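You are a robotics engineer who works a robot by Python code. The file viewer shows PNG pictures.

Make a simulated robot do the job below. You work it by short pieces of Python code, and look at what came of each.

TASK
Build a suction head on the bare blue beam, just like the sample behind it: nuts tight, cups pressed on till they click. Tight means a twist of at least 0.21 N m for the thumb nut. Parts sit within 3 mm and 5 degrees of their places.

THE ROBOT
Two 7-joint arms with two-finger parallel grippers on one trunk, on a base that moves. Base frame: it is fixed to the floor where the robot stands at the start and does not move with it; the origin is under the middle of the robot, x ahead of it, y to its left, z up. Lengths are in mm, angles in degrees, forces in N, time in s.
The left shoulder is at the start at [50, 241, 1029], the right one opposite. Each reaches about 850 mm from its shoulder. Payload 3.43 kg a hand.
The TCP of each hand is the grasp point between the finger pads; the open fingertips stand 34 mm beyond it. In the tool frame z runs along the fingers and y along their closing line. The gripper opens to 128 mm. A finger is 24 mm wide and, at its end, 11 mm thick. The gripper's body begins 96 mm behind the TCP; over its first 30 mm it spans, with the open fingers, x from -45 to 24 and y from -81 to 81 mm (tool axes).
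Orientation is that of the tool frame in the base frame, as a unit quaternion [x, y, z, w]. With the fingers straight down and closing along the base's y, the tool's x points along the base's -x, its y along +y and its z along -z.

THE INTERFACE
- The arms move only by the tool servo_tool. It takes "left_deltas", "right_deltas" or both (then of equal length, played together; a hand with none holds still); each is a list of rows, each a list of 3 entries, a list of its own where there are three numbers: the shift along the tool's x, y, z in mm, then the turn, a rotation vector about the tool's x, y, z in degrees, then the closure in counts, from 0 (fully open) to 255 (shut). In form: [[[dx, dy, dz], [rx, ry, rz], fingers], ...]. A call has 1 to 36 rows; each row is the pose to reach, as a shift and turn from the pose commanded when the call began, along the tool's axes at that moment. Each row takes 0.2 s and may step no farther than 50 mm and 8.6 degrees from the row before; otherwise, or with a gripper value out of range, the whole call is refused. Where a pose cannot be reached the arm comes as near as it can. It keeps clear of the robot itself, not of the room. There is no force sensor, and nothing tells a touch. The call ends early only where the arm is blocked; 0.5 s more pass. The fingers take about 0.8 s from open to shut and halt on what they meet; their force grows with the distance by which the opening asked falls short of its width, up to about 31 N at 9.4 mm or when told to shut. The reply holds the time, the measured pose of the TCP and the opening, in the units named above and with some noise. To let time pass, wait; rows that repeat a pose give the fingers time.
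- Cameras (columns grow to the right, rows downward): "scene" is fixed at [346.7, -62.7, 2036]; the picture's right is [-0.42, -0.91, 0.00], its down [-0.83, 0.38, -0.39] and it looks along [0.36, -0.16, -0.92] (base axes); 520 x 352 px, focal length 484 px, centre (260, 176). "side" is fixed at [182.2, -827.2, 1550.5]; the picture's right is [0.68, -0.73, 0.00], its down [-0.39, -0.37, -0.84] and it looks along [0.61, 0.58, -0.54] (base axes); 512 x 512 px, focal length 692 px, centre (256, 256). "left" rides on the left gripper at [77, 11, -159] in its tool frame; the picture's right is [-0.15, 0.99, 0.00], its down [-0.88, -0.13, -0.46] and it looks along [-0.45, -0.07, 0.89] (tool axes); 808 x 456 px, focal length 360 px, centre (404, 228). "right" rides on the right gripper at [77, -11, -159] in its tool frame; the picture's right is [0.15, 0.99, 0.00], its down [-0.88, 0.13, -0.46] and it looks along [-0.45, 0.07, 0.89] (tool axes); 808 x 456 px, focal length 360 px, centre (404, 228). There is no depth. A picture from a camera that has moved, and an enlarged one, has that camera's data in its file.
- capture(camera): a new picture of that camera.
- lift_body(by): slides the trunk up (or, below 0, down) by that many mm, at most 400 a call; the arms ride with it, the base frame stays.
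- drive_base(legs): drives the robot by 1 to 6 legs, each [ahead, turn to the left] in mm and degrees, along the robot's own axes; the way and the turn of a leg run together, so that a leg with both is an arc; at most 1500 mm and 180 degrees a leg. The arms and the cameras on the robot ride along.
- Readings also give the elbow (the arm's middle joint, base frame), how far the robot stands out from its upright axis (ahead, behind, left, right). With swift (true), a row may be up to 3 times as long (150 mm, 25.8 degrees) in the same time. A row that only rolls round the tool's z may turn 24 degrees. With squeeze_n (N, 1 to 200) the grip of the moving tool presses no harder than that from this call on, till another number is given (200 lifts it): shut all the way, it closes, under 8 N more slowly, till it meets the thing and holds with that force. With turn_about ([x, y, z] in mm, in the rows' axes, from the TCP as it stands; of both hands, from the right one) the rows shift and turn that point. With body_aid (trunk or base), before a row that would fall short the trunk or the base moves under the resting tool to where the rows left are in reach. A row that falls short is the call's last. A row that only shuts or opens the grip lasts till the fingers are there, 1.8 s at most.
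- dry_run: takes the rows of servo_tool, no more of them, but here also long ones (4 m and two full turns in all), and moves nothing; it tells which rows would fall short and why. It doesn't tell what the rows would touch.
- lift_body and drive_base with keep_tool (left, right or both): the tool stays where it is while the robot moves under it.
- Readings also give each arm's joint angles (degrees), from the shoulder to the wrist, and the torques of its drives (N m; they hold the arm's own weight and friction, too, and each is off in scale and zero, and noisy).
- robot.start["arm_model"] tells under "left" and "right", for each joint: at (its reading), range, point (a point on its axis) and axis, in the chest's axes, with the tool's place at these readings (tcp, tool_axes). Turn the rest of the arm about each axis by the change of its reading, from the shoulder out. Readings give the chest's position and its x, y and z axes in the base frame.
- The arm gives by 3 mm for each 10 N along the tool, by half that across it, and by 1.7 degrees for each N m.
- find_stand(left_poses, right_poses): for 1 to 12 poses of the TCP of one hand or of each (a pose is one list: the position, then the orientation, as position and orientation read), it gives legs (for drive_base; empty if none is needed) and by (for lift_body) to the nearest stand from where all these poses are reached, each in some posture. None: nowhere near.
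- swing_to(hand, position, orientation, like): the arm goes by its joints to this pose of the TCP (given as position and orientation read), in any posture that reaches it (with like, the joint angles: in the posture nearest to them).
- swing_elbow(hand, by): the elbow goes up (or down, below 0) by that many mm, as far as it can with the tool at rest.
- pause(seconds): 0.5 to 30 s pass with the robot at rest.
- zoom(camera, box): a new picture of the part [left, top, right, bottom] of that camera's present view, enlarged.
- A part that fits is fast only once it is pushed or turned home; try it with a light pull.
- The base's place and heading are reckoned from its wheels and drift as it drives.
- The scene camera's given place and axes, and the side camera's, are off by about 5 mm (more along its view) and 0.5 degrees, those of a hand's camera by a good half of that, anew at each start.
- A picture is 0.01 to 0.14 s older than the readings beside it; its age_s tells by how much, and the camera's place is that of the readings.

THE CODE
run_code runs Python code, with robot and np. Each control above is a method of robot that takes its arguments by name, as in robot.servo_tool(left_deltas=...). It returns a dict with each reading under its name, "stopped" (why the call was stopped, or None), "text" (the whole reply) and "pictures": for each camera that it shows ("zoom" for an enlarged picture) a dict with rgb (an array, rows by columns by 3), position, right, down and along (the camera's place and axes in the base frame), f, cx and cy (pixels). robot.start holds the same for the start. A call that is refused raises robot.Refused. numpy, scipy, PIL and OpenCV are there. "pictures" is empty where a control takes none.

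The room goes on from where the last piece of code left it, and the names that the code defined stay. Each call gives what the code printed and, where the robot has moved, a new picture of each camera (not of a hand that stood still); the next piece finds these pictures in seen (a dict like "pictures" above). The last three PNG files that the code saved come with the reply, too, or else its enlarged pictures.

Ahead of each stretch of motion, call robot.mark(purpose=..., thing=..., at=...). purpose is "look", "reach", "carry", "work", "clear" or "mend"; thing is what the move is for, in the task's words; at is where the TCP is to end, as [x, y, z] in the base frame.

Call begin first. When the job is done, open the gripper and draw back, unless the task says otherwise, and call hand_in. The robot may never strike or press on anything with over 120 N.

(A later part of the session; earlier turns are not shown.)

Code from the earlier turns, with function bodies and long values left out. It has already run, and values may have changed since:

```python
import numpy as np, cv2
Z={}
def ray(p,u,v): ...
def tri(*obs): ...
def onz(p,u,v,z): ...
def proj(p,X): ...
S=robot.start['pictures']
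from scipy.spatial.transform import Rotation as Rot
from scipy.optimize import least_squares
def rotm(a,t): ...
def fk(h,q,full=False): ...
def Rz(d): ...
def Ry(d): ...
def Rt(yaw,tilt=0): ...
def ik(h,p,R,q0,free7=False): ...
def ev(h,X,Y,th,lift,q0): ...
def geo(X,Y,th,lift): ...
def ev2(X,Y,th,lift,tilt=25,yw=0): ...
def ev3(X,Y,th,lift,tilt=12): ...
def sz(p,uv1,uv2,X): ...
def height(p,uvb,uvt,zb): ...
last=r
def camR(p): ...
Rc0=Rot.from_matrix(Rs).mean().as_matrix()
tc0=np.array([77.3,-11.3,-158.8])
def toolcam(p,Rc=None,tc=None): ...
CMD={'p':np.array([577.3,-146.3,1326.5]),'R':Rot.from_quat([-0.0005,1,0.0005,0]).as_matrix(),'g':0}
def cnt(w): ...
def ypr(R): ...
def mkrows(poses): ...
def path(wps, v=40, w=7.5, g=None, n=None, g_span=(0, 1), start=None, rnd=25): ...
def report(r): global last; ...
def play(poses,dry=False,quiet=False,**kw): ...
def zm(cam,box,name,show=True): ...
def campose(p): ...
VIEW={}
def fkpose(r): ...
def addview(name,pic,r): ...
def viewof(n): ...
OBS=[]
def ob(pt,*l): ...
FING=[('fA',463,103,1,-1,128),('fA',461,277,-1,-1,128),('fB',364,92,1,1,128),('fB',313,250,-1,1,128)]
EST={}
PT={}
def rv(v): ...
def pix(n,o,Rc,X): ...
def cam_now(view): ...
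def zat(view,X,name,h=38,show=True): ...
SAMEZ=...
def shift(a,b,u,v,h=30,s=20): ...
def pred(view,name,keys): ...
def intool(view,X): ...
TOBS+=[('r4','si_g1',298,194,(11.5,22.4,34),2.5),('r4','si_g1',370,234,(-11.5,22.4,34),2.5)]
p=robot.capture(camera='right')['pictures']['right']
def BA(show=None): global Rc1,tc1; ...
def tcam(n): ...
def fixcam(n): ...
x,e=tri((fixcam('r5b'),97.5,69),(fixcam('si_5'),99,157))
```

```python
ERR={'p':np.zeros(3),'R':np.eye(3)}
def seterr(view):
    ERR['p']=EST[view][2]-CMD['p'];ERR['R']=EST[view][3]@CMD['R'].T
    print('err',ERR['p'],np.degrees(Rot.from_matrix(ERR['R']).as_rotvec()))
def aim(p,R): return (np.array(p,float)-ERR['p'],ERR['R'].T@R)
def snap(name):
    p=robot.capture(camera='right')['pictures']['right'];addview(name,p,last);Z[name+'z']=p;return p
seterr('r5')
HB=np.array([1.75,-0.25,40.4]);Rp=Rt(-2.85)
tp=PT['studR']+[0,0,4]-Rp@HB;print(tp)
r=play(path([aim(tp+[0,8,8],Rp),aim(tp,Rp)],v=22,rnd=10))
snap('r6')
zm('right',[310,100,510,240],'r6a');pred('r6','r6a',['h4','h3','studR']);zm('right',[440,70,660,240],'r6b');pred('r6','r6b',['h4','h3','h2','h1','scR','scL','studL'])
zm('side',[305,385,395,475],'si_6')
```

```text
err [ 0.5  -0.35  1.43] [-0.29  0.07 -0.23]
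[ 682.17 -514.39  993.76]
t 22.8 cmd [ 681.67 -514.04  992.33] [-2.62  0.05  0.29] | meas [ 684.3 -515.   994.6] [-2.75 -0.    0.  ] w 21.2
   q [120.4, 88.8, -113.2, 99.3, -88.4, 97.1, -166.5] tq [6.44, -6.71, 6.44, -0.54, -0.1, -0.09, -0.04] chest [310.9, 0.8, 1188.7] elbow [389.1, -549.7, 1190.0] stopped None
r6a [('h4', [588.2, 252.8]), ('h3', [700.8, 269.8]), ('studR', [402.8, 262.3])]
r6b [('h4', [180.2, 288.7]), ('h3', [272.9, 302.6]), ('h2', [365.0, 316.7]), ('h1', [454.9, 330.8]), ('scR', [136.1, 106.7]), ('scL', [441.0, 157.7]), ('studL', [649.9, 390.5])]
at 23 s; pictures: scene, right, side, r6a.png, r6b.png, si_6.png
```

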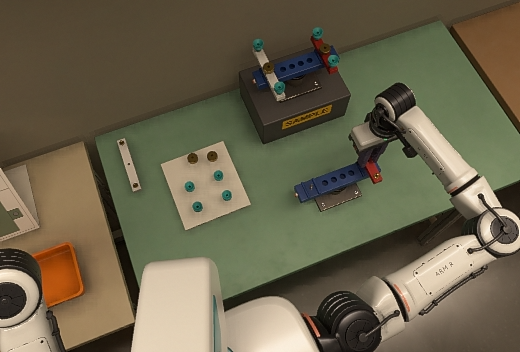

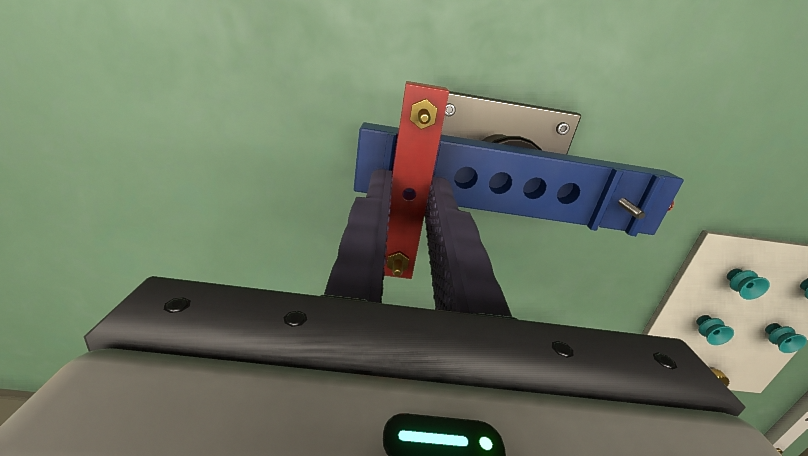

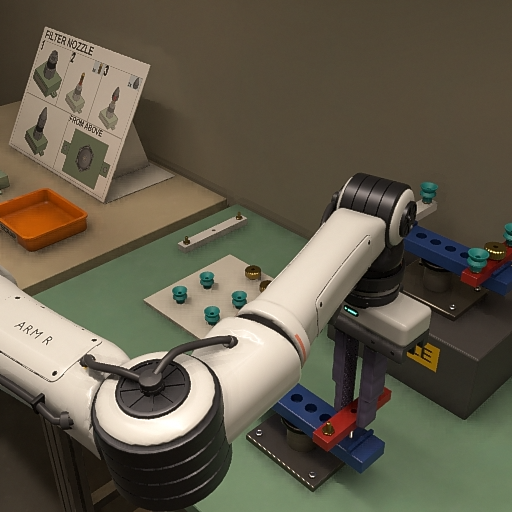

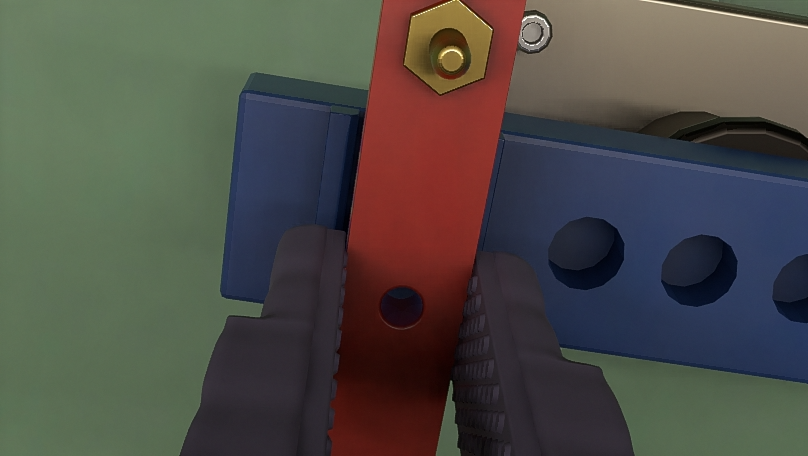

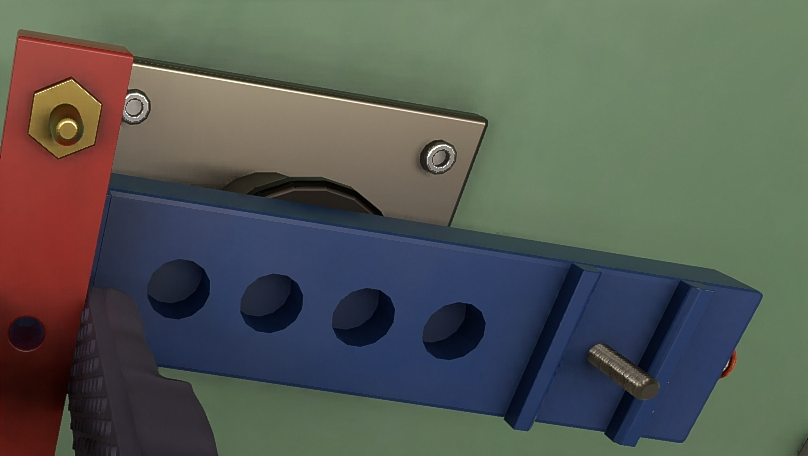

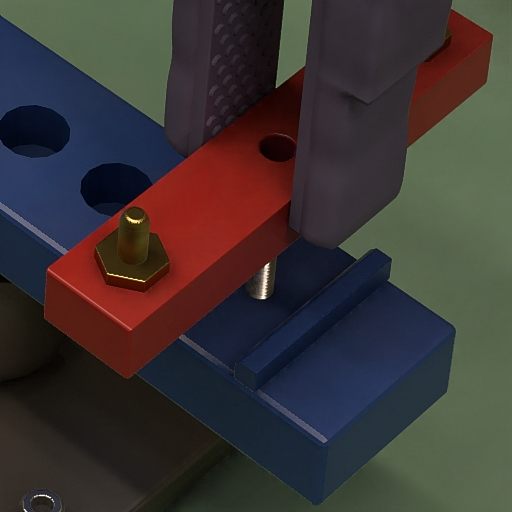

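```python
ob('h4',('r6a',586.5,253.3));ob('h3',('r6a',699,270.3));ob('h2',('r6b',363.5,317.5));ob('h1',('r6b',454,331));ob('scL',('r6b',439.5,157.5));ob('scR',('r6a',532.5,32));ob('studL',('r6b',650,391))
TOBS+=[('r6','si_6',134.5,214,(46.75,-.15,13.95),1.5),('r5','si_5',99,157,(46.75,-.15,13.95),1.5)]
BA(show=['r6','studR','studL'])
print('held',onz(tcam('r6a'),401.5,307,27.8),onz(tcam('r6a'),450.5,59,13.95))
hb=EST['r6'][2]+EST['r6'][3]@HB;print('hole bottom',hb,'stud - hole',PT['studR']-hb)
c=fixcam('si_6');print('side: hole top pred',proj(c,EST['r6'][2]+EST['r6'][3]@[1.75,-.25,27.8]),'stud top',proj(c,PT['studR']),'stud foot',proj(c,PT['studR']-[0,0,22.6]))
seterr('r6')
```

```text
rms 0.39 ext [ 0.27 -3.28 -3.35  0.   -0.27 -0.24] fing [ 0.03  0.45 -0.03] side [ 5.46  3.4  -2.    0.04  0.18 -0.16]
r6 [ 683.97 -514.37  994.45] [-2.77 -0.07 -0.11] [ 0.    0.27 -0.33  0.01  0.   -0.03]
studL [ 688.68 -364.93  949.65] [0.39 0.39 0.49]
studR [ 680.5  -514.74  949.43] [0.53 0.51 0.54]
held [ 1.62 -0.17 27.8 ] [46.73 -0.2  13.95]
hole bottom [ 682.16 -514.62  954.05] stud - hole [-1.66 -0.12 -4.62]
side: hole top pred [277.  147.4] stud top [266.5 212.7] stud foot [258.61 289.98]
err [ 2.3  -0.33  2.12] [-0.4   0.14 -0.15]
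at 23 s; pictures: none, as the robot has not moved
```

```python
RAD={'h':8.5,'sc':5,'stud':3.2,'cup':6,'nut':7,'wh':6,'wn':3,'rn':3,'rh':6,'m':6}
def radof(k):
    for a in sorted(RAD,key=len,reverse=True):
        if k.startswith(a): return RAD[a]
CNT=[0]
def letters(i): return 'q'+''.join('abcdefghijklmnopqrstuvwxyz'[int(c)] for c in str(i))
def viewcam(view,n):
    c=cam_now(view);c.update(f=Z[n]['f'],cx=Z[n]['cx'],cy=Z[n]['cy']);return c
def track(view,keys,smm=3.0,thr=0.8):
    got=[]
    for k in keys:
        X=PT[k];cn=cam_now(view);u,v=proj(cn,X)
        if not(12<u<796 and 12<v<444): continue
        dn=X-cn['position'];dn/=np.linalg.norm(dn)
        cand=[]
        for pt,n,uu,vv in OBS:
            if pt==k and viewof(n) in EST and viewof(n) not in(view,'side','scene') and not n[len(viewof(n)):].startswith('q'):
                c=fixcam(n);d=X-c['position'];L=np.linalg.norm(d);cand.append((np.degrees(np.arccos(min(1,d@dn/L)))+8*max(0,L/c['f']*4-1),n,uu,vv))
        if not cand: continue
        _,n,uu,vv=min(cand);cr=fixcam(n)
        CNT[0]+=1;nn=view+letters(CNT[0]);zat(view,X,nn,h=50,show=False);c=viewcam(view,nn)
        def rect(cam,img,C,R,s=0.125):
            g=np.arange(-R,R+s/2,s);GX,GY=np.meshgrid(g,g);W=np.stack([C[0]+GX,C[1]+GY,np.full_like(GX,C[2])],-1)-cam['position']
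            z=W@cam['along'];return cv2.remap(img.astype(np.float32),(cam['cx']+cam['f']*(W@cam['right'])/z-.5).astype(np.float32),(cam['cy']+cam['f']*(W@cam['down'])/z-.5).astype(np.float32),cv2.INTER_LINEAR,borderMode=cv2.BORDER_REPLICATE)
        R=np.round(radof(k)*8)/8
        T=rect(cr,Z[n]['rgb'],onz(cr,uu,vv,X[2]),R);I=rect(c,Z[nn]['rgb'],X,R+smm)
        res=cv2.matchTemplate(I,T,cv2.TM_CCOEFF_NORMED);_,mx,_,(i,j)=cv2.minMaxLoc(res)
        if mx<thr or i in(0,res.shape[1]-1) or j in(0,res.shape[0]-1): got.append((k,'no',round(mx,2)));continue
        sub=lambda a,b,c:(a-c)/(2*(a-2*b+c))
        d=np.array([i+sub(*res[j,i-1:i+2]),j+sub(*res[j-1:j+2,i]),0])*.125-[smm,smm,0]
        uv=proj(c,X+d);ob(k,(nn,*uv));got.append((k,d[:2].round(2).tolist(),round(mx,2)))
    print(view,got)
def loc(view):
    # pose of one view only, points and mounting held
    ol=[o for o in OBS if viewof(o[1])==view];p0,Ra=VIEW[view]
    def f(x):
        p=p0+x[:3];R=rv(x[3:])@Ra
        return np.concatenate([(pix(n,p+R@tc1,R@Rc1,PT[k])-(u,v))/1.0 for k,n,u,v in ol]+[x/[.8,.8,.8,.12,.12,.12]])
    s=least_squares(f,np.zeros(6),loss='soft_l1',f_scale=1.5);x=s.x;p=p0+x[:3];R=rv(x[3:])@Ra
    EST[view]=(p+R@tc1,R@Rc1,p,R);print(view,p,ypr(R),'n',len(ol),'rms %.2f'%np.sqrt((s.fun[:-6]**2).mean() if ol else 0))
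    return p,R
BEAM=['h1','h2','h3','h4','scL','scR']
tp=PT['studR']+[0,0,1]-Rp@HB
r=play(path([aim(tp,Rp)],n=2));snap('r7');track('r7',BEAM);p,R=loc('r7')
off=PT['studR']-(p+R@HB);print('stud - hole',off);seterr('r7')
```

```text
t 23.5 cmd [ 679.97 -514.24  988.71] [-2.71  0.12  0.41] | meas [ 681.5 -515.8  989. ] [-2.75  0.1   0.46] w 21.2
   q [120.0, 89.7, -113.3, 99.6, -88.4, 96.4, -167.0] tq [6.73, -6.99, 6.5, -0.03, -0.04, -0.03, 0.03] chest [310.9, 0.7, 1188.7] elbow [385.3, -549.3, 1191.1] stopped None
r7 [('h1', [-0.75, -0.22], 0.99), ('h2', [-0.64, -0.19], 0.99), ('h3', [-0.66, -0.13], 0.99), ('h4', [-0.66, -0.04], 0.99), ('scL', [-0.68, -0.3], 0.94), ('scR', [-0.56, -0.14], 0.91)]
r7 [ 681.75 -515.41  989.88] [-2.78  0.1   0.44] n 6 rms 0.18
stud - hole [ 0.43  0.53 -0.04]
err [ 1.79 -1.16  1.16] [ 0.04  0.03 -0.08]
at 24 s; pictures: scene, right, side, 095_zoom.png, 096_zoom.png, 097_zoom.png
```

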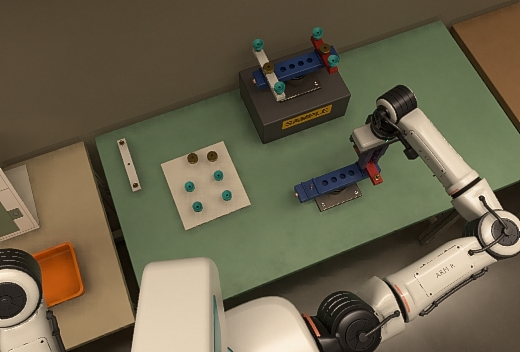

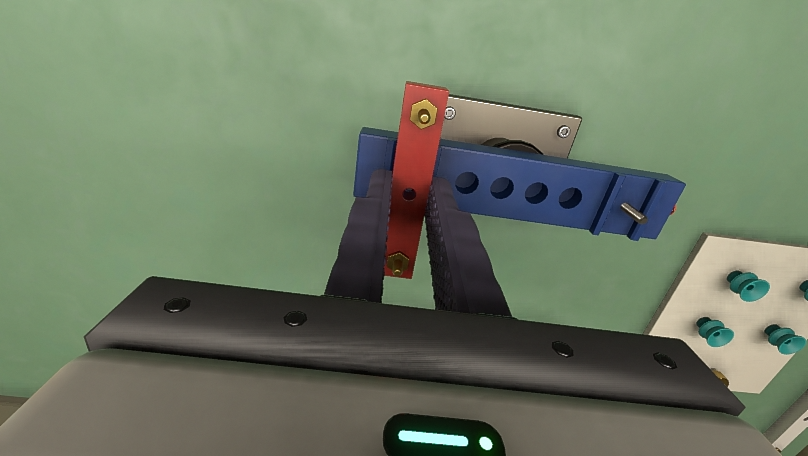

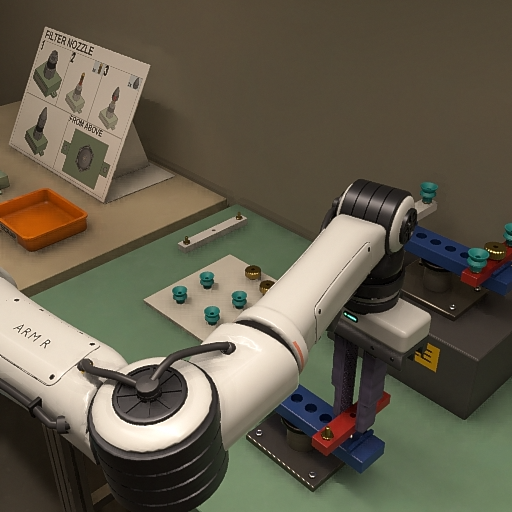

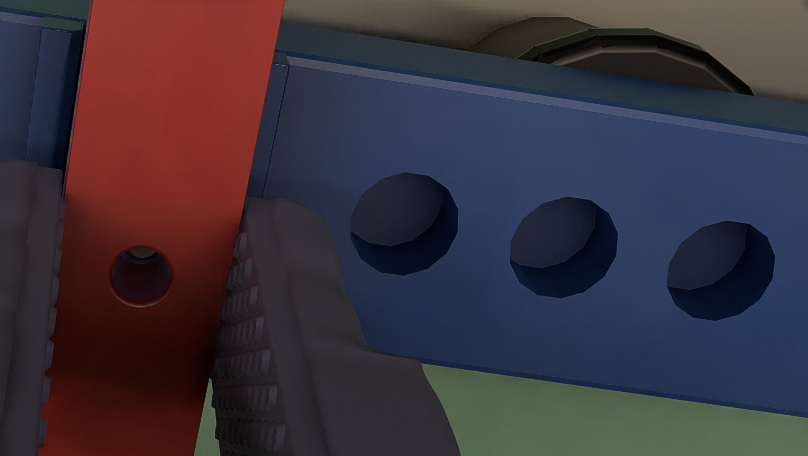

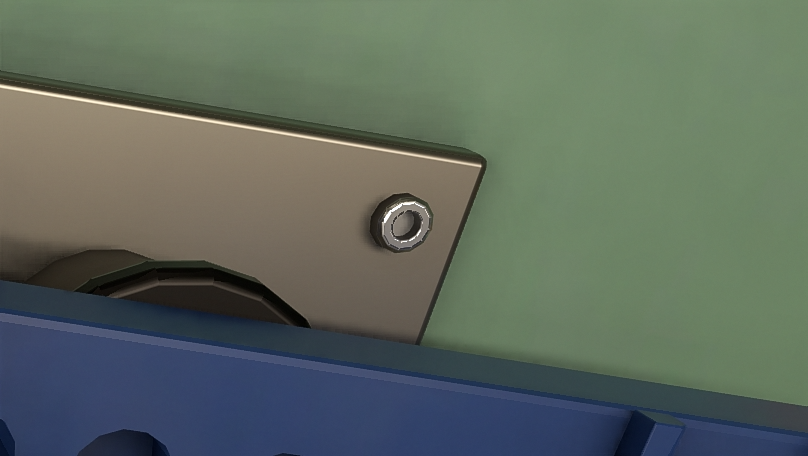

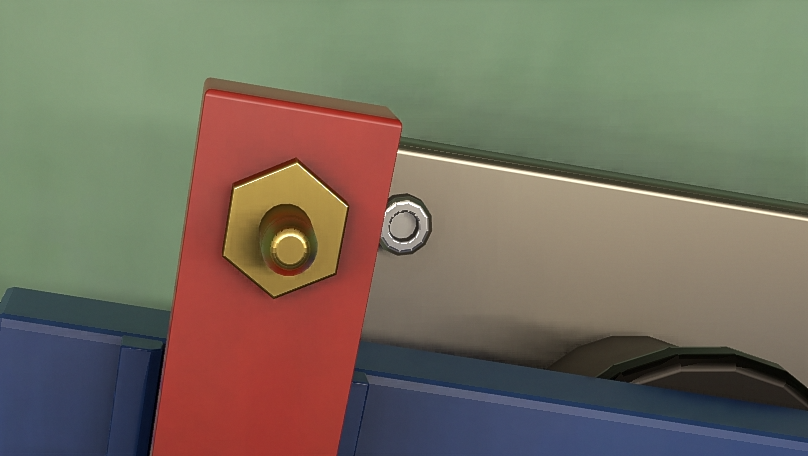

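```python
def aim(p,R): return (np.array(p,float)-ERR['p'],R)
Rp=Rt(-2.8)@rv([-0.15,0,0]);print(ypr(Rp))
tp=PT['studR']-Rp@HB
r=play(path([aim(tp-[0,0,3],Rp),aim(tp-[0,0,22.2],Rp)],v=5,rnd=1));snap('r8');track('r8',BEAM);p,R=loc('r8')
off=PT['studR']-(p+R@HB);print('stud - hole',off);seterr('r8')
zm('right',[310,100,510,240],'r8a');zm('side',[305,385,395,475],'si_8')
```

```text
[-2.8  -0.    0.15]
t 25.1 cmd [ 680.47 -513.52  966.46] [-2.8  -0.    0.15] | meas [ 682.2 -513.9  968.5] [-2.86 -0.11 -0.12] w 21.2
   q [117.4, 89.8, -114.4, 100.2, -89.5, 93.0, -166.6] tq [4.85, -6.57, 5.11, -0.19, 0.16, -0.28, -0.03] chest [310.6, 1.2, 1188.8] elbow [385.6, -550.5, 1187.8] stopped None
r8 [('h1', [-0.52, -0.35], 0.97), ('h2', [-0.46, -0.34], 0.97), ('h3', [-0.5, -0.26], 0.97), ('h4', [-0.54, -0.16], 0.97), ('scL', [-0.56, -0.39], 0.93), ('scR', [-0.58, -0.21], 0.81)]
r8 [ 681.5  -514.4   969.13] [-2.77 -0.06 -0.12] n 6 rms 0.25
stud - hole [ 0.8  -0.09 20.7 ]
err [ 1.03 -0.88  2.66] [-0.27  0.07  0.03]
at 25 s; pictures: scene, right, side, r8a.png, si_8.png
```

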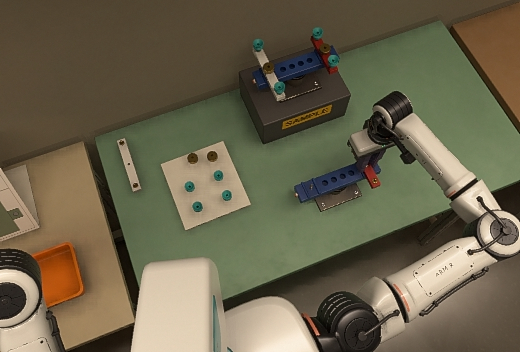

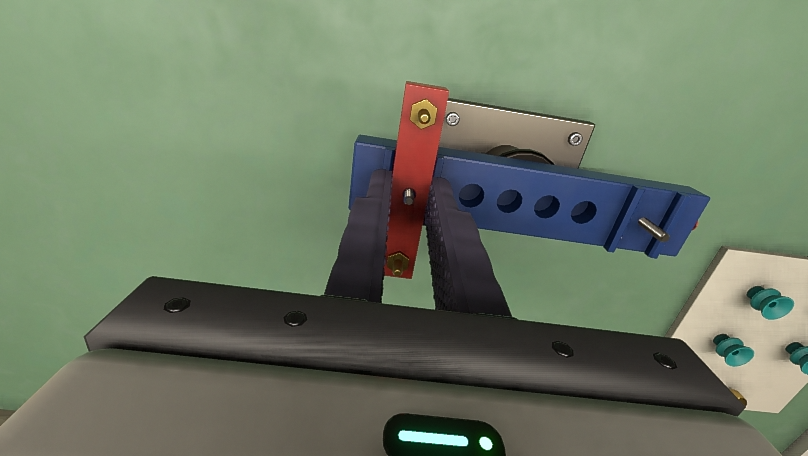

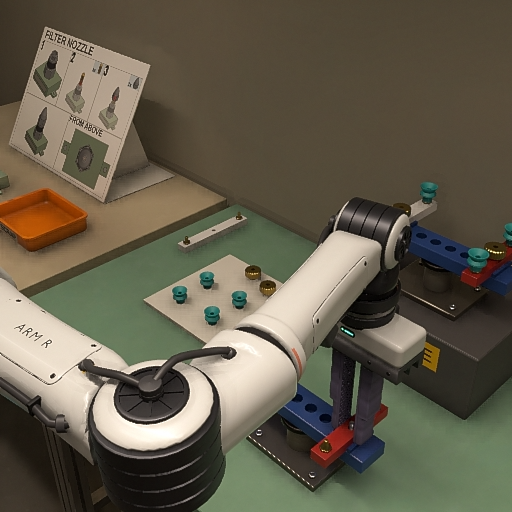

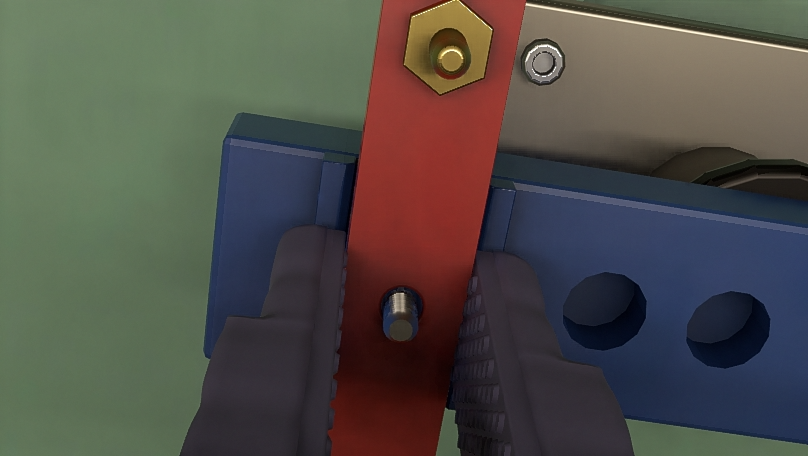

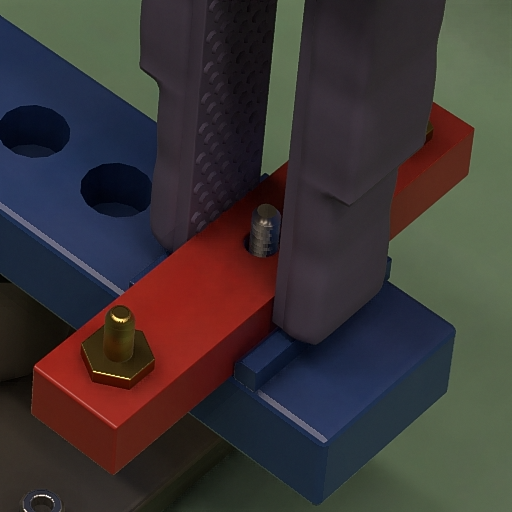

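```python
robot.mark(purpose='clear',thing='red bar',at=[681,-514,1020])
g=cnt(44)
r=play([(CMD['p'],CMD['R'],g)])
Rw=Rt(-3.06,15);dw=np.array([np.cos(np.radians(-3.06)),np.sin(np.radians(-3.06)),0])
tipw=np.array([975.4,25.05,856.5])-37*dw;tw=tipw-34*Rw[:,2];print(tw)
pp=path([(CMD['p']+[0,0,65],CMD['R']),([760,-200,1035],Rt(-3,6)),(tw+[-12,0,62],Rw)],v=42,g=g,rnd=35)
play(pp+path([(tw,Rw)],start=pp[-1]),dry=True)
robot.mark(purpose='reach',thing='white bar',at=list(tw))
r=play(pp)
snap('r9');zat('r9',PT['wh']-30*dw,'r9a',h=110);pred('r9','r9a',['wh','wnN','wnF'])
zm('right',[0,0,340,260],'r9b');pred('r9','r9b',['nutA','nutB','cup1','cup2','cup3','cup4','mfl','mfr'])
zm('side',[305,385,395,475],'si_9')
```

```text
t 25.9 cmd [ 680.47 -513.52  966.46] [-2.8  -0.    0.15] | meas [ 681.8 -514.9  966.3] [-2.86 -0.22 -0.23] w 44.1
   q [117.3, 89.8, -114.6, 100.3, -89.6, 92.7, -166.5] tq [5.97, -5.85, 6.36, 0.04, -0.06, -0.05, 0.01] chest [311.0, 0.9, 1188.6] elbow [385.6, -550.5, 1187.8] stopped None
[929.67  27.49 889.34]
23 every row is in reach
t 30.2 cmd [917.67  27.49 951.34] [-3.06 15.    0.  ] | meas [918.4  24.7 951.1] [-3.   14.95 -0.07] w 44.1
   q [98.7, -4.1, -110.2, 52.6, -83.2, 71.3, -120.2] tq [17.12, 0.31, 4.3, -2.15, -0.3, -0.22, 0.04] chest [310.5, 1.6, 1188.2] elbow [666.8, -198.7, 1227.7] stopped None
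r9a [('wh', [391.5, 294.5]), ('wnN', [419.2, 149.7]), ('wnF', [365.2, 436.6])]
r9b [('nutA', [285.2, 198.5]), ('nutB', [120.8, 137.7]), ('cup1', [321.3, -35.7]), ('cup2', [26.2, -81.9]), ('cup3', [245.8, -357.9]), ('cup4', [-139.4, -429.9]), ('mfl', [533.7, 260.6]), ('mfr', [86.4, 201.3])]
at 30 s; pictures: scene, right, side, r9a.png, r9b.png, si_9.png
```

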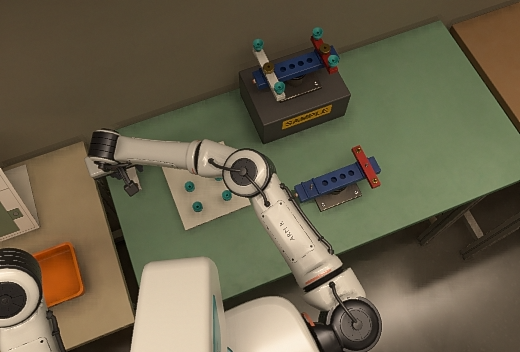

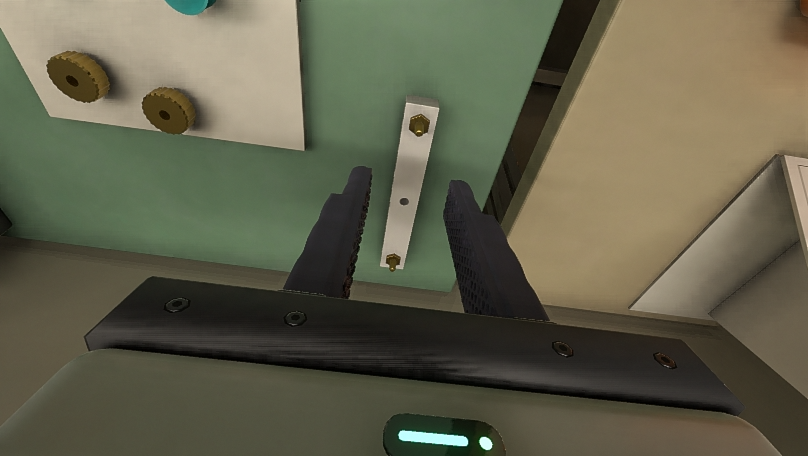

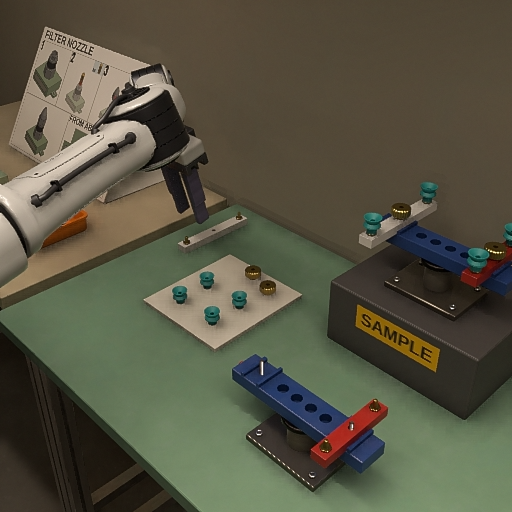

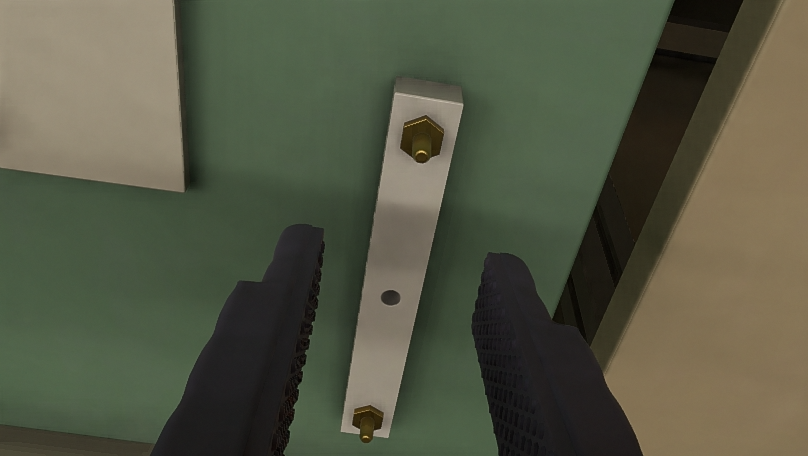

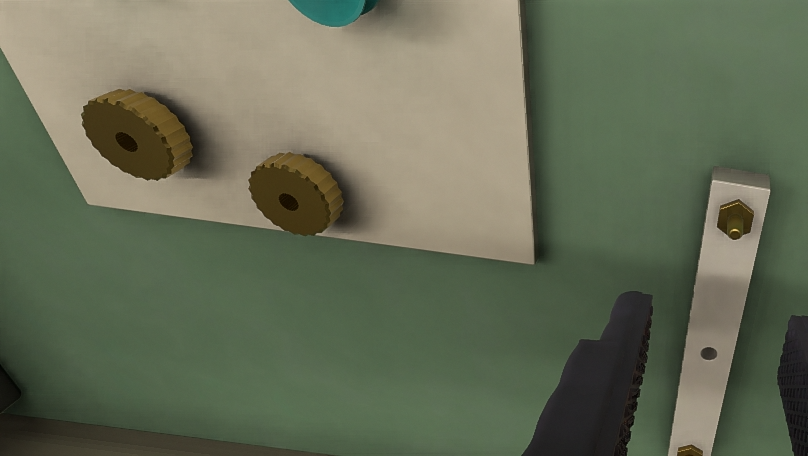

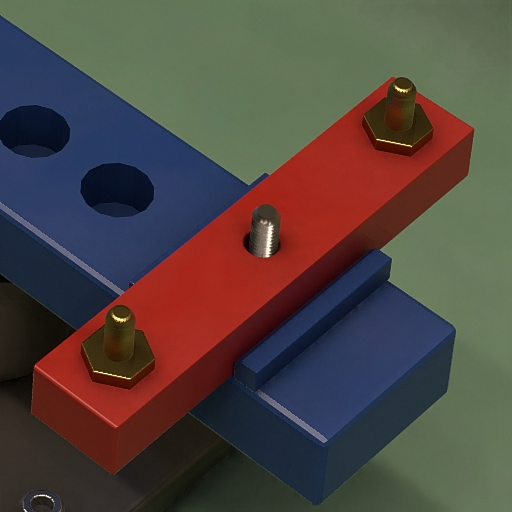

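```python
ob('wh',('r9a',390.5,297.5));ob('wnN',('r9a',421,157));ob('wnF',('r9a',365.5,439))
ob('nutA',('r9b',288.5,201.5));ob('nutB',('r9b',126.5,141));ob('mfl',('r9b',534,263));ob('mfr',('r9b',87,204))
BA(show=['r9','wh','wnN','wnF','nutA','nutB','studL','studR'])
print(np.degrees(np.arctan2(*(PT['wnF']-PT['wnN'])[[1,0]])),np.linalg.norm(PT['wnF']-PT['wnN']),(PT['wnF']+PT['wnN'])/2)
seterr('r9')
```

```text
rms 0.40 ext [ 0.4  -3.26 -3.66 -0.01 -0.26 -0.18] fing [0.05 0.55 0.  ] side [ 4.24  3.76 -1.03  0.05  0.21 -0.27]
r9 [918.05  25.5  950.71] [-2.86 14.85 -0.09] [-0.62 -0.16 -0.05 -0.03  0.03  0.1 ]
nutA [ 916.85 -135.45  873.93] [0.58 0.48 0.66]
nutB [ 900.4  -185.29  873.81] [0.54 0.45 0.63]
studL [ 688.6  -364.96  949.62] [0.34 0.33 0.46]
studR [ 680.18 -514.91  949.33] [0.42 0.39 0.51]
wh [976.37  24.83 863.  ] [0.92 0.65 0.98]
wnF [1042.79   20.63  877.06] [1.06 0.7  0.94]
wnN [909.18  28.24 877.26] [0.79 0.58 0.89]
-3.259576460393879 133.82796133980918 [975.99  24.43 877.16]
err [ 0.39 -1.99 -0.63] [-0.08  0.15  0.18]
at 30 s; pictures: none, as the robot has not moved
```

```python
Rw=Rt(-3.3,15);dw=np.array([np.cos(np.radians(-3.3)),np.sin(np.radians(-3.3)),0])
tipw=np.array([976.2,24.7,855.0])-37*dw;tw=tipw-34*Rw[:,2];print(tw)
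r=play(path([aim(tw,Rw)],v=20))
snap('r10');track('r10',['wh','mfl','nutA']);p,R=loc('r10');seterr('r10')
zm('right',[300,40,520,300],'r10a');pred('r10','r10a',['wh','wnN','wnF'])
hw=intool('r10',PT['wh']);print(hw,intool('r10',PT['wnN']),intool('r10',PT['wnF']))
zm('side',[165,185,255,275],'si_10')
```

```text
[930.48  27.34 887.84]
t 31.6 cmd [930.09  29.33 888.47] [-3.3 15.  -0. ] | meas [930.4  28.5 887.1] [-3.   15.06 -0.07] w 44.1
   q [91.0, -7.7, -112.4, 44.2, -85.6, 66.6, -123.1] tq [17.19, -0.34, 3.8, -1.66, -0.31, -0.22, 0.06] chest [310.6, 1.7, 1188.3] elbow [665.3, -179.4, 1183.9] stopped None
r10 [('wh', [-1.35, 0.15], 0.95), ('mfl', [-1.05, 0.63], 0.99), ('nutA', [-1.1, 1.26], 0.91)]
r10 [930.09  28.08 887.89] [-2.92 14.93 -0.06] n 3 rms 0.23
err [-0.   -1.25 -0.58] [-0.05  0.07  0.36]
r10a [('wh', [383.6, 362.8]), ('wnN', [413.1, 230.7]), ('wnF', [359.0, 496.7])]
[-38.41  -0.85  36.01] [22.92 -0.9   4.89] [-106.33   -1.65   39.58]
at 32 s; pictures: scene, right, side, r10a.png, si_10.png
```

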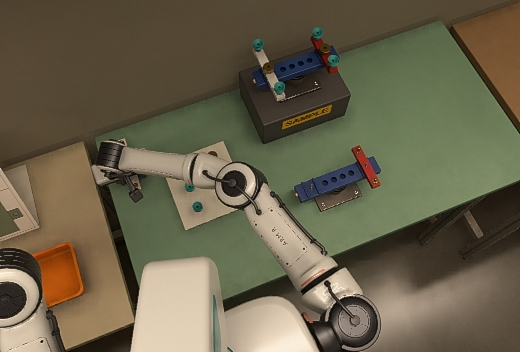

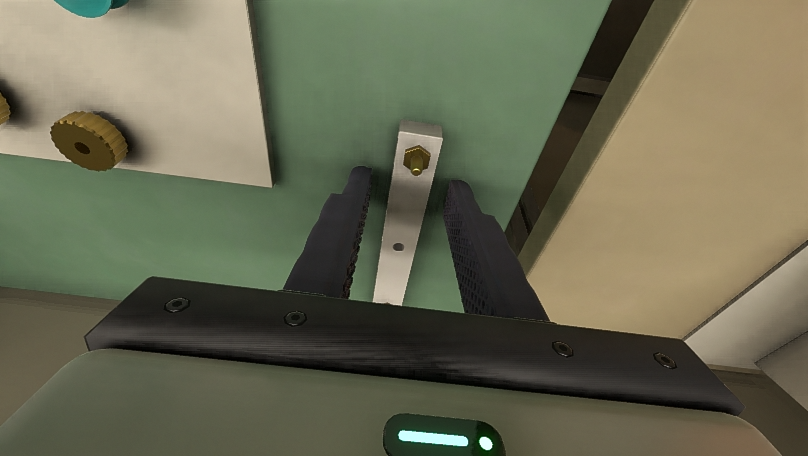

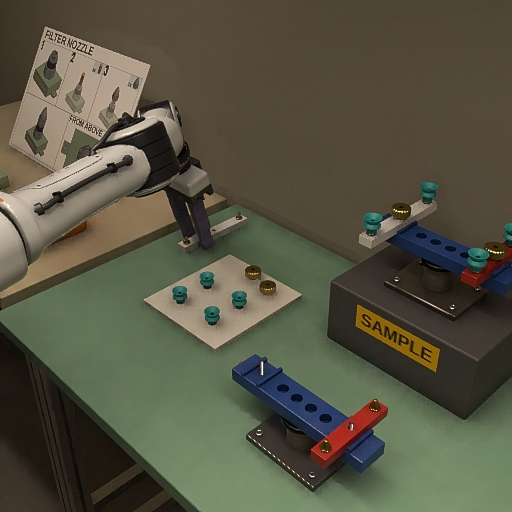

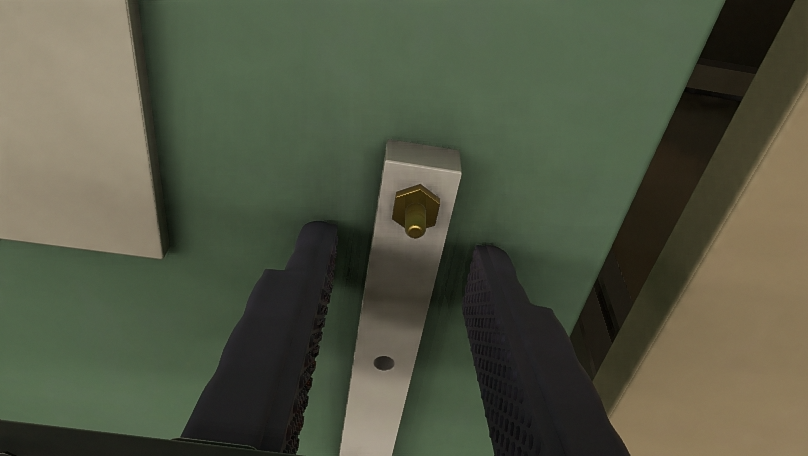

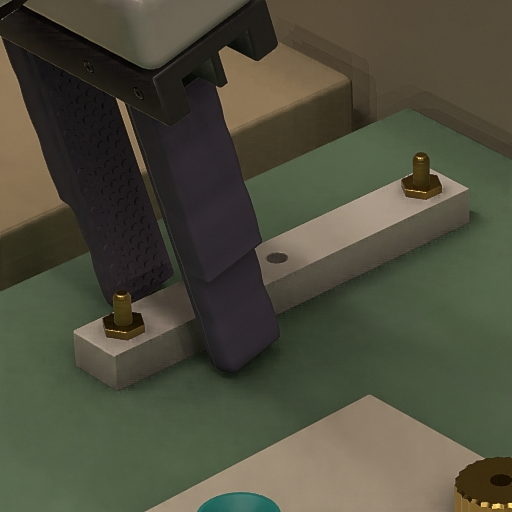

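```python
ob('wh',('r10a',384,363),('si_10',277,257.5));ob('wnN',('r10a',415.5,232),('si_10',122,294));ob('wnF',('si_10',421,155.5))
BA(show=['r10','wh','wnN','wnF','studL'])
WT={k:intool('r10',PT[k]) for k in('wh','wnN','wnF')};print(WT);upT=EST['r10'][3].T@[0,0,1.]
HW=WT['wh']-14.2*upT;HW[1]=-0.2;print(HW,upT)
r=play([(CMD['p'],CMD['R'],255)])
zm('right',[300,40,520,300],'g2',False)
Rq=Rt(-3.15,15);tp=PT['studL']+[0,0,7]-Rq@HW;print(tp)
pp=path([(CMD['p']+[-12,0,70],CMD['R']),([720,-190,1020],Rq),(tp+[0,15,18],Rq),(tp,Rq)],v=38,rnd=25)
play(pp+path([(tp-[0,0,30],Rq)],start=pp[-1]),dry=True)
if 18<r['right_grip_width']<23:
    robot.mark(purpose='carry',thing='white bar',at=list(tp-[0,0,29]))
    r=play(pp);snap('r11')
    zm('right',[300,40,520,300],'r11a');zm('right',[130,150,400,300],'r11b');pred('r11','r11b',BEAM+['studR']);zm('side',[200,300,340,440],'si_11')
```

```text
rms 0.41 ext [ 0.3  -3.25 -3.65  0.01 -0.24 -0.21] fing [ 0.04  0.54 -0.01] side [ 4.64  3.76 -0.58  0.03  0.25 -0.26]
r10 [930.    28.02 887.37] [-2.89 14.96 -0.04] [ 0.23 -0.27  0.42 -0.01 -0.03  0.06]
studL [ 688.58 -364.95  949.54] [0.34 0.32 0.46]
wh [976.14  24.85 862.66] [0.81 0.49 0.84]
wnF [1042.94   20.84  876.48] [0.91 0.6  0.86]
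wnN [909.37  28.63 876.64] [0.68 0.48 0.81]
{'wh': array([-38.3 ,  -0.81,  35.81]), 'wnN': array([22.71, -0.42,  5.04]), 'wnF': array([-106.51,   -1.44,   39.73])}
[-34.63  -0.2   49.53] [-0.26 -0.   -0.97]
t 32.6 cmd [930.09  29.33 888.47] [-3.3 15.  -0. ] | meas [930.9  27.5 888. ] [-3.35 15.06 -0.02] w 21.0
   q [91.0, -7.9, -112.4, 43.9, -85.7, 66.6, -122.8] tq [16.73, -1.1, 3.85, -1.92, -0.21, -0.15, 0.07] chest [310.6, 1.7, 1188.2] elbow [664.1, -181.4, 1184.4] stopped None
[ 642.39 -362.21  995.42]
21 every row is in reach
t 36.7 cmd [ 642.39 -362.21  995.42] [-3.15 15.    0.  ] | meas [ 641.3 -364.6  995.5] [-3.1  14.95 -0.17] w 21.0
   q [130.3, 96.6, -119.2, 138.5, -95.6, 90.2, -134.1] tq [4.16, -7.28, 5.48, -0.35, -0.41, -0.36, 0.05] chest [310.3, 0.8, 1186.6] elbow [356.6, -549.2, 1165.4] stopped None
r11b [('h1', [663.9, 148.8]), ('h2', [563.8, 135.0]), ('h3', [462.4, 120.4]), ('h4', [360.2, 106.3]), ('scL', [746.0, -87.9]), ('scR', [389.2, -143.8]), ('studR', [142.6, 140.4])]
at 37 s; pictures: scene, right, side, r11a.png, r11b.png, si_11.png
```

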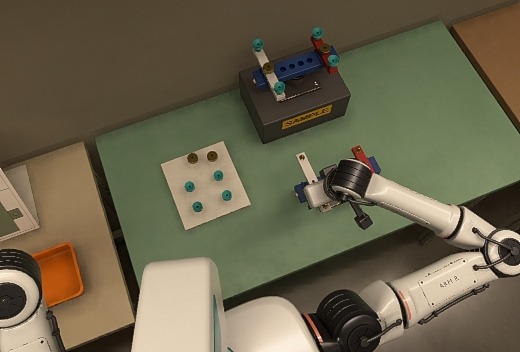

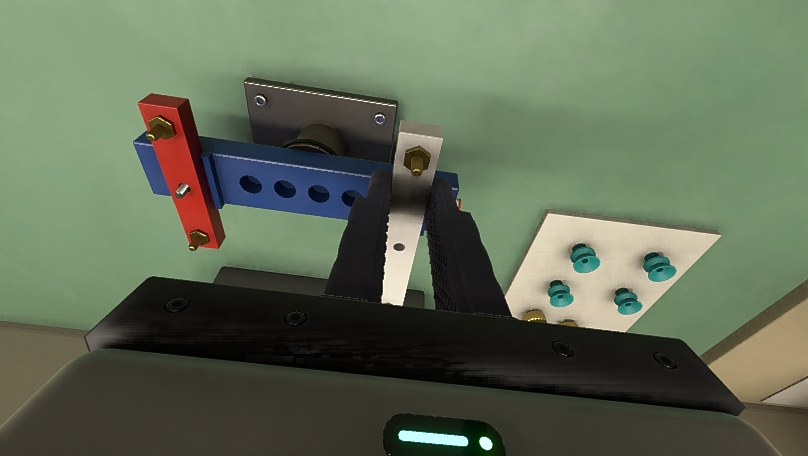

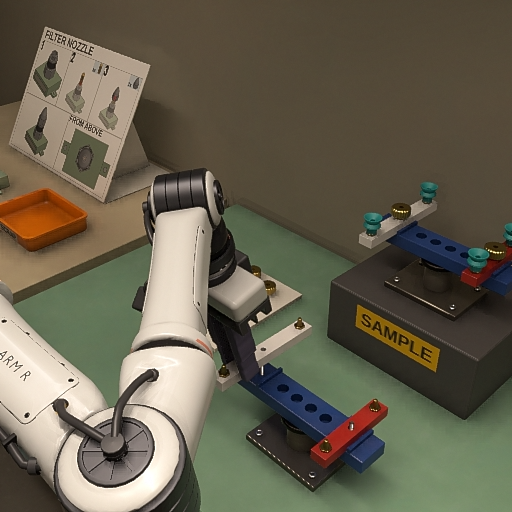

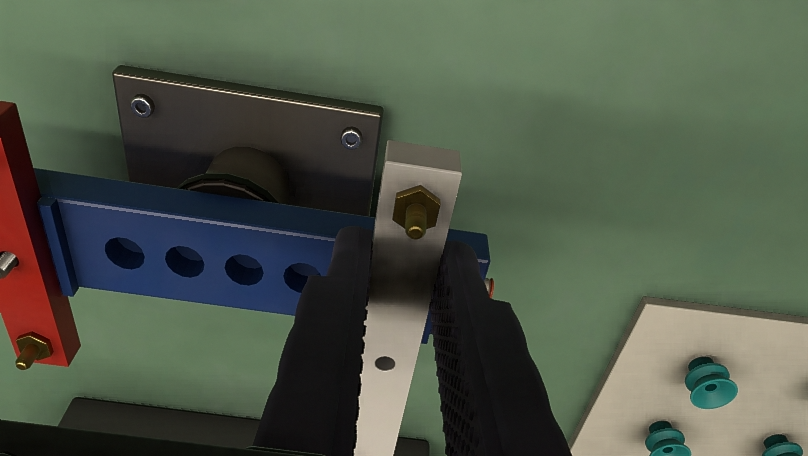

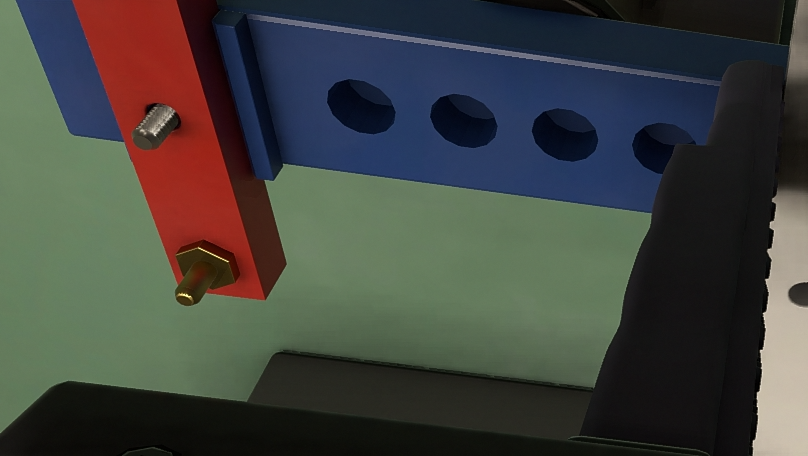

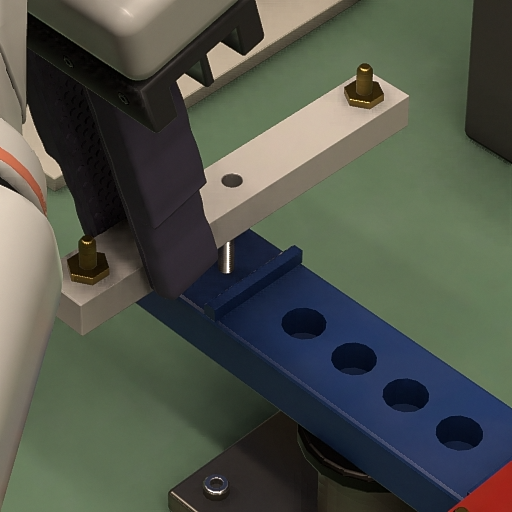

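```python
ob('h2',('r11b',564.5,134.5),('si_11',353.5,358.5));ob('h3',('r11b',463.5,120.5),('si_11',406,395.5));ob('h4',('r11b',361.5,106.5),('si_11',459,432.5));ob('h1',('si_11',304,323.5))
ob('studR',('r11b',144.5,141),('si_9',265.5,213));ob('scL',('r11a',351.5,138),('si_11',216,484));ob('scR',('r11a',141.5,106));ob('mnr',('r11a',646,297));ob('cup4',('r11a',711,387))
ob('wh11',('r11a',385,363.3),('si_11',232,180.5));ob('wn11',('r11a',415.5,232),('si_11',87,240))
ob('RF',('r11b',184,298),('si_9',402.5,86))
BA(show=['r11','wh11','wn11','studL','studR','h1','RF'])
print(intool('r11',PT['wh11']),intool('r11',PT['wn11']))
wf=onz(fixcam('si_11'),365,67,PT['wn11'][2]);print('far',wf,np.linalg.norm(wf-PT['wn11']),np.degrees(np.arctan2(*(wf-PT['wn11'])[[1,0]])),np.degrees(np.arctan2(*(PT['wh11']-PT['wn11'])[[1,0]])))
print('stud-hole',PT['studL']-PT['wh11']);seterr('r11')
```

```text
rms 0.50 ext [ 0.32 -3.26 -3.61  0.   -0.25 -0.19] fing [0.04 0.54 0.01] side [ 4.36  4.12 -0.24 -0.    0.24 -0.26]
  out ('mnr', 'r11a', 646, 297) [-0.25  5.66]
r11 [ 641.79 -364.5   994.92] [-3.24 14.96 -0.17] [ 0.3  -0.3  -0.04  0.04 -0.07 -0.12]
RF [ 724.39 -517.3   954.62] [0.5  0.4  0.57]
h1 [ 686.29 -403.87  926.88] [0.35 0.33 0.5 ]
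studL [ 688.53 -364.91  949.55] [0.33 0.31 0.45]
studR [ 680.17 -514.82  949.29] [0.4  0.37 0.48]
wh11 [ 688.75 -367.56  969.5 ] [0.81 0.52 0.88]
wn11 [ 621.77 -363.5   983.53] [0.69 0.53 0.92]
[-38.9   -0.29  36.71] [22.3  -0.12  5.83]
far [ 755.48 -371.8   983.53] 133.96379040519972 -3.5520848181710227 -3.4647584124296773
stud-hole [ -0.22   2.64 -19.94]
err [-0.6  -2.29 -0.49] [-0.16  0.05 -0.13]
at 37 s; pictures: none, as the robot has not moved
```

```python
OBS[:]=[o for o in OBS if not(o[0]=='mnr' and o[1]=='r11a')]
HW=intool('r11',PT['wh11']-[0,0,14.2]);Rq=Rt(-2.95,15)
tp=PT['studL']-Rq@HW
r=play(path([aim(tp+[0,0,1.5],Rq)],n=2));snap('r12');track('r12',['h2','h3','h4','scL','scR']);p,R=loc('r12')
off=PT['studL']-(p+R@HW);print('stud - hole',off);seterr('r12')
if np.hypot(*off[:2])<1.1:
    r=play(path([aim(tp-[0,0,3],Rq),aim(tp-[0,0,22.4],Rq)],v=5,rnd=1));snap('r13');track('r13',['h2','h3','h4','scL','scR']);p,R=loc('r13')
    print('stud - hole',PT['studL']-(p+R@HW));seterr('r13')
zm('right',[300,100,520,300],'r13a');zm('side',[200,300,340,440],'si_13')
```

```text
t 37.3 cmd [ 642.12 -359.95  991.14] [-2.95 15.    0.  ] | meas [ 642.2 -362.2  990.6] [-3.1  14.84 -0.17] w 21.0
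   q [129.6, 96.2, -119.7, 138.8, -96.3, 89.3, -133.3] tq [4.51, -6.35, 5.47, -0.27, -0.38, -0.34, -0.01] chest [310.3, 0.8, 1186.6] elbow [357.2, -550.8, 1169.7] stopped None
r12 [('h2', [-0.62, -0.23], 0.99), ('h3', [-0.47, -0.04], 0.99), ('h4', [-0.44, 0.09], 0.99), ('scL', [-0.85, -0.01], 0.87), ('scR', [-0.41, -0.03], 0.88)]
r12 [ 642.54 -361.86  990.58] [-3.2  14.86 -0.19] n 5 rms 0.68
stud - hole [-0.9  -0.02 -1.31]
err [ 0.42 -1.9  -0.56] [-0.18  0.15 -0.3 ]
t 39.0 cmd [ 641.1  -360.34  967.31] [-2.95 15.    0.  ] | meas [ 642.1 -363.   968.7] [-2.78 14.83  0.01] w 21.0
   q [126.2, 97.1, -121.9, 139.2, -100.5, 85.7, -133.8] tq [4.04, -6.15, 5.38, 0.19, -0.26, -0.39, 0.03] chest [310.3, 0.7, 1186.6] elbow [349.4, -549.9, 1163.6] stopped None
r13 [('h2', [0.29, -0.73], 0.98), ('h3', [0.4, -0.64], 0.98), ('h4', [0.36, -0.58], 0.98), ('scL', [-0.1, -0.3], 0.85), ('scR', [0.17, -0.59], 0.87)]
r13 [ 642.02 -362.3   967.55] [-2.81 14.85 -0.15] n 5 rms 0.65
stud - hole [-0.4   0.07 21.72]
err [ 0.92 -1.96  0.24] [-0.14  0.16  0.1 ]
at 39 s; pictures: scene, right, side, r13a.png, si_13.png
```

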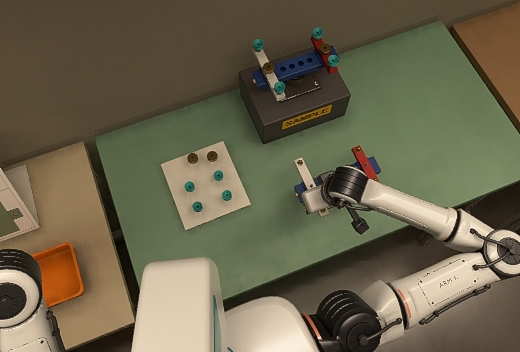

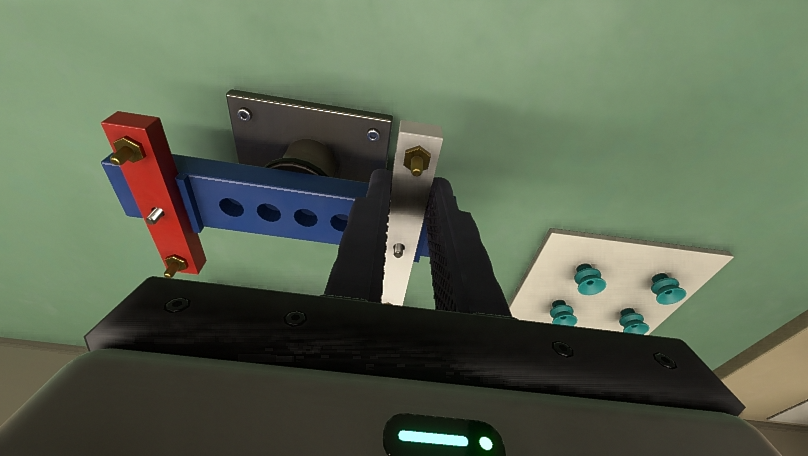

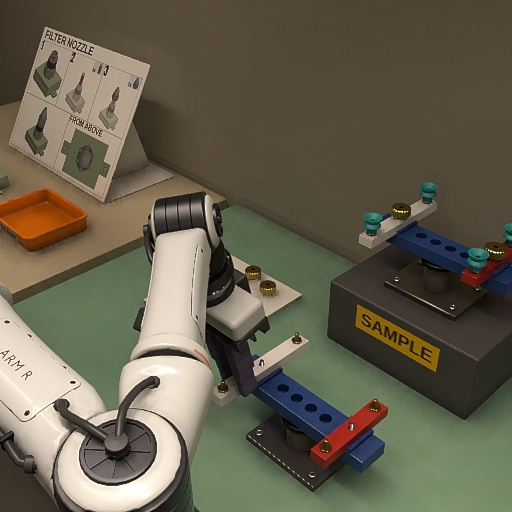

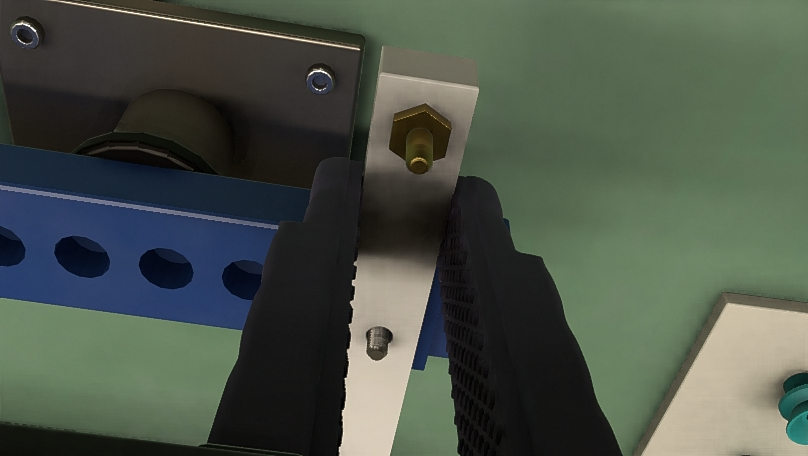

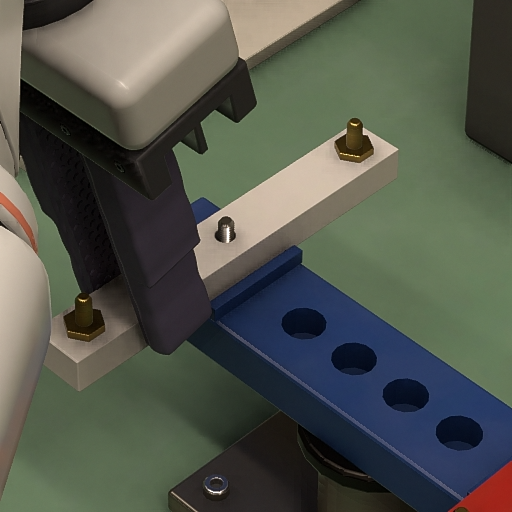

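```python
robot.mark(purpose='clear',thing='white bar',at=[642,-362,1025])
g=cnt(42)
r=play([(CMD['p'],CMD['R'],g)])
Rn=Rt(-3.1)
ERR['p']=np.array([0.3,-1.5,-0.3])
pp=path([(CMD['p']+[0,0,58],CMD['R']),([790,-230,1020],Rn),aim([PT['nutB'][0]-4,PT['nutB'][1],938],Rn)],v=38,g=g,rnd=35)
play(pp+path([([900,-185,894],Rn)],start=pp[-1]),dry=True)
robot.mark(purpose='reach',thing='thumb nut',at=[900,-185,894])
r=play(pp)
snap('r14');zat('r14',(PT['nutB']+PT['nutA'])/2,'r14a',h=70);pred('r14','r14a',['nutA','nutB','mfr'])
zm('right',[300,0,660,130],'r14b');pred('r14','r14b',['cup1','cup2','cup3','cup4'])
zm('side',[200,300,340,440],'si_14')
```

```text
t 39.8 cmd [ 641.1  -360.34  967.31] [-2.95 15.    0.  ] | meas [ 642.5 -361.6  968. ] [-2.78 14.83  0.01] w 42.4
   q [126.2, 96.8, -122.0, 139.2, -100.5, 85.5, -133.5] tq [4.65, -5.65, 5.09, -0.11, -0.21, -0.22, -0.04] chest [310.2, 0.9, 1186.7] elbow [351.9, -547.4, 1166.9] stopped None
17 every row is in reach
t 42.9 cmd [ 896.04 -183.71  938.3 ] [-3.1 -0.   0. ] | meas [ 897.7 -184.9  936.9] [-3.09  0.01 -0.23] w 42.4
   q [100.3, 23.4, -113.2, 63.9, -72.9, 77.4, -140.1] tq [17.11, -0.58, 4.92, -1.72, -0.09, -0.08, 0.04] chest [309.7, -0.0, 1189.2] elbow [653.0, -347.5, 1235.0] stopped None
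r14a [('nutA', [515.0, 274.3]), ('nutB', [288.6, 179.6]), ('mfr', [74.0, 283.1])]
r14b [('cup1', [590.3, 229.0]), ('cup2', [292.5, 185.8]), ('cup3', [677.7, -40.2]), ('cup4', [337.7, -97.8])]
at 43 s; pictures: scene, right, side, r14a.png, r14b.png, si_14.png
```

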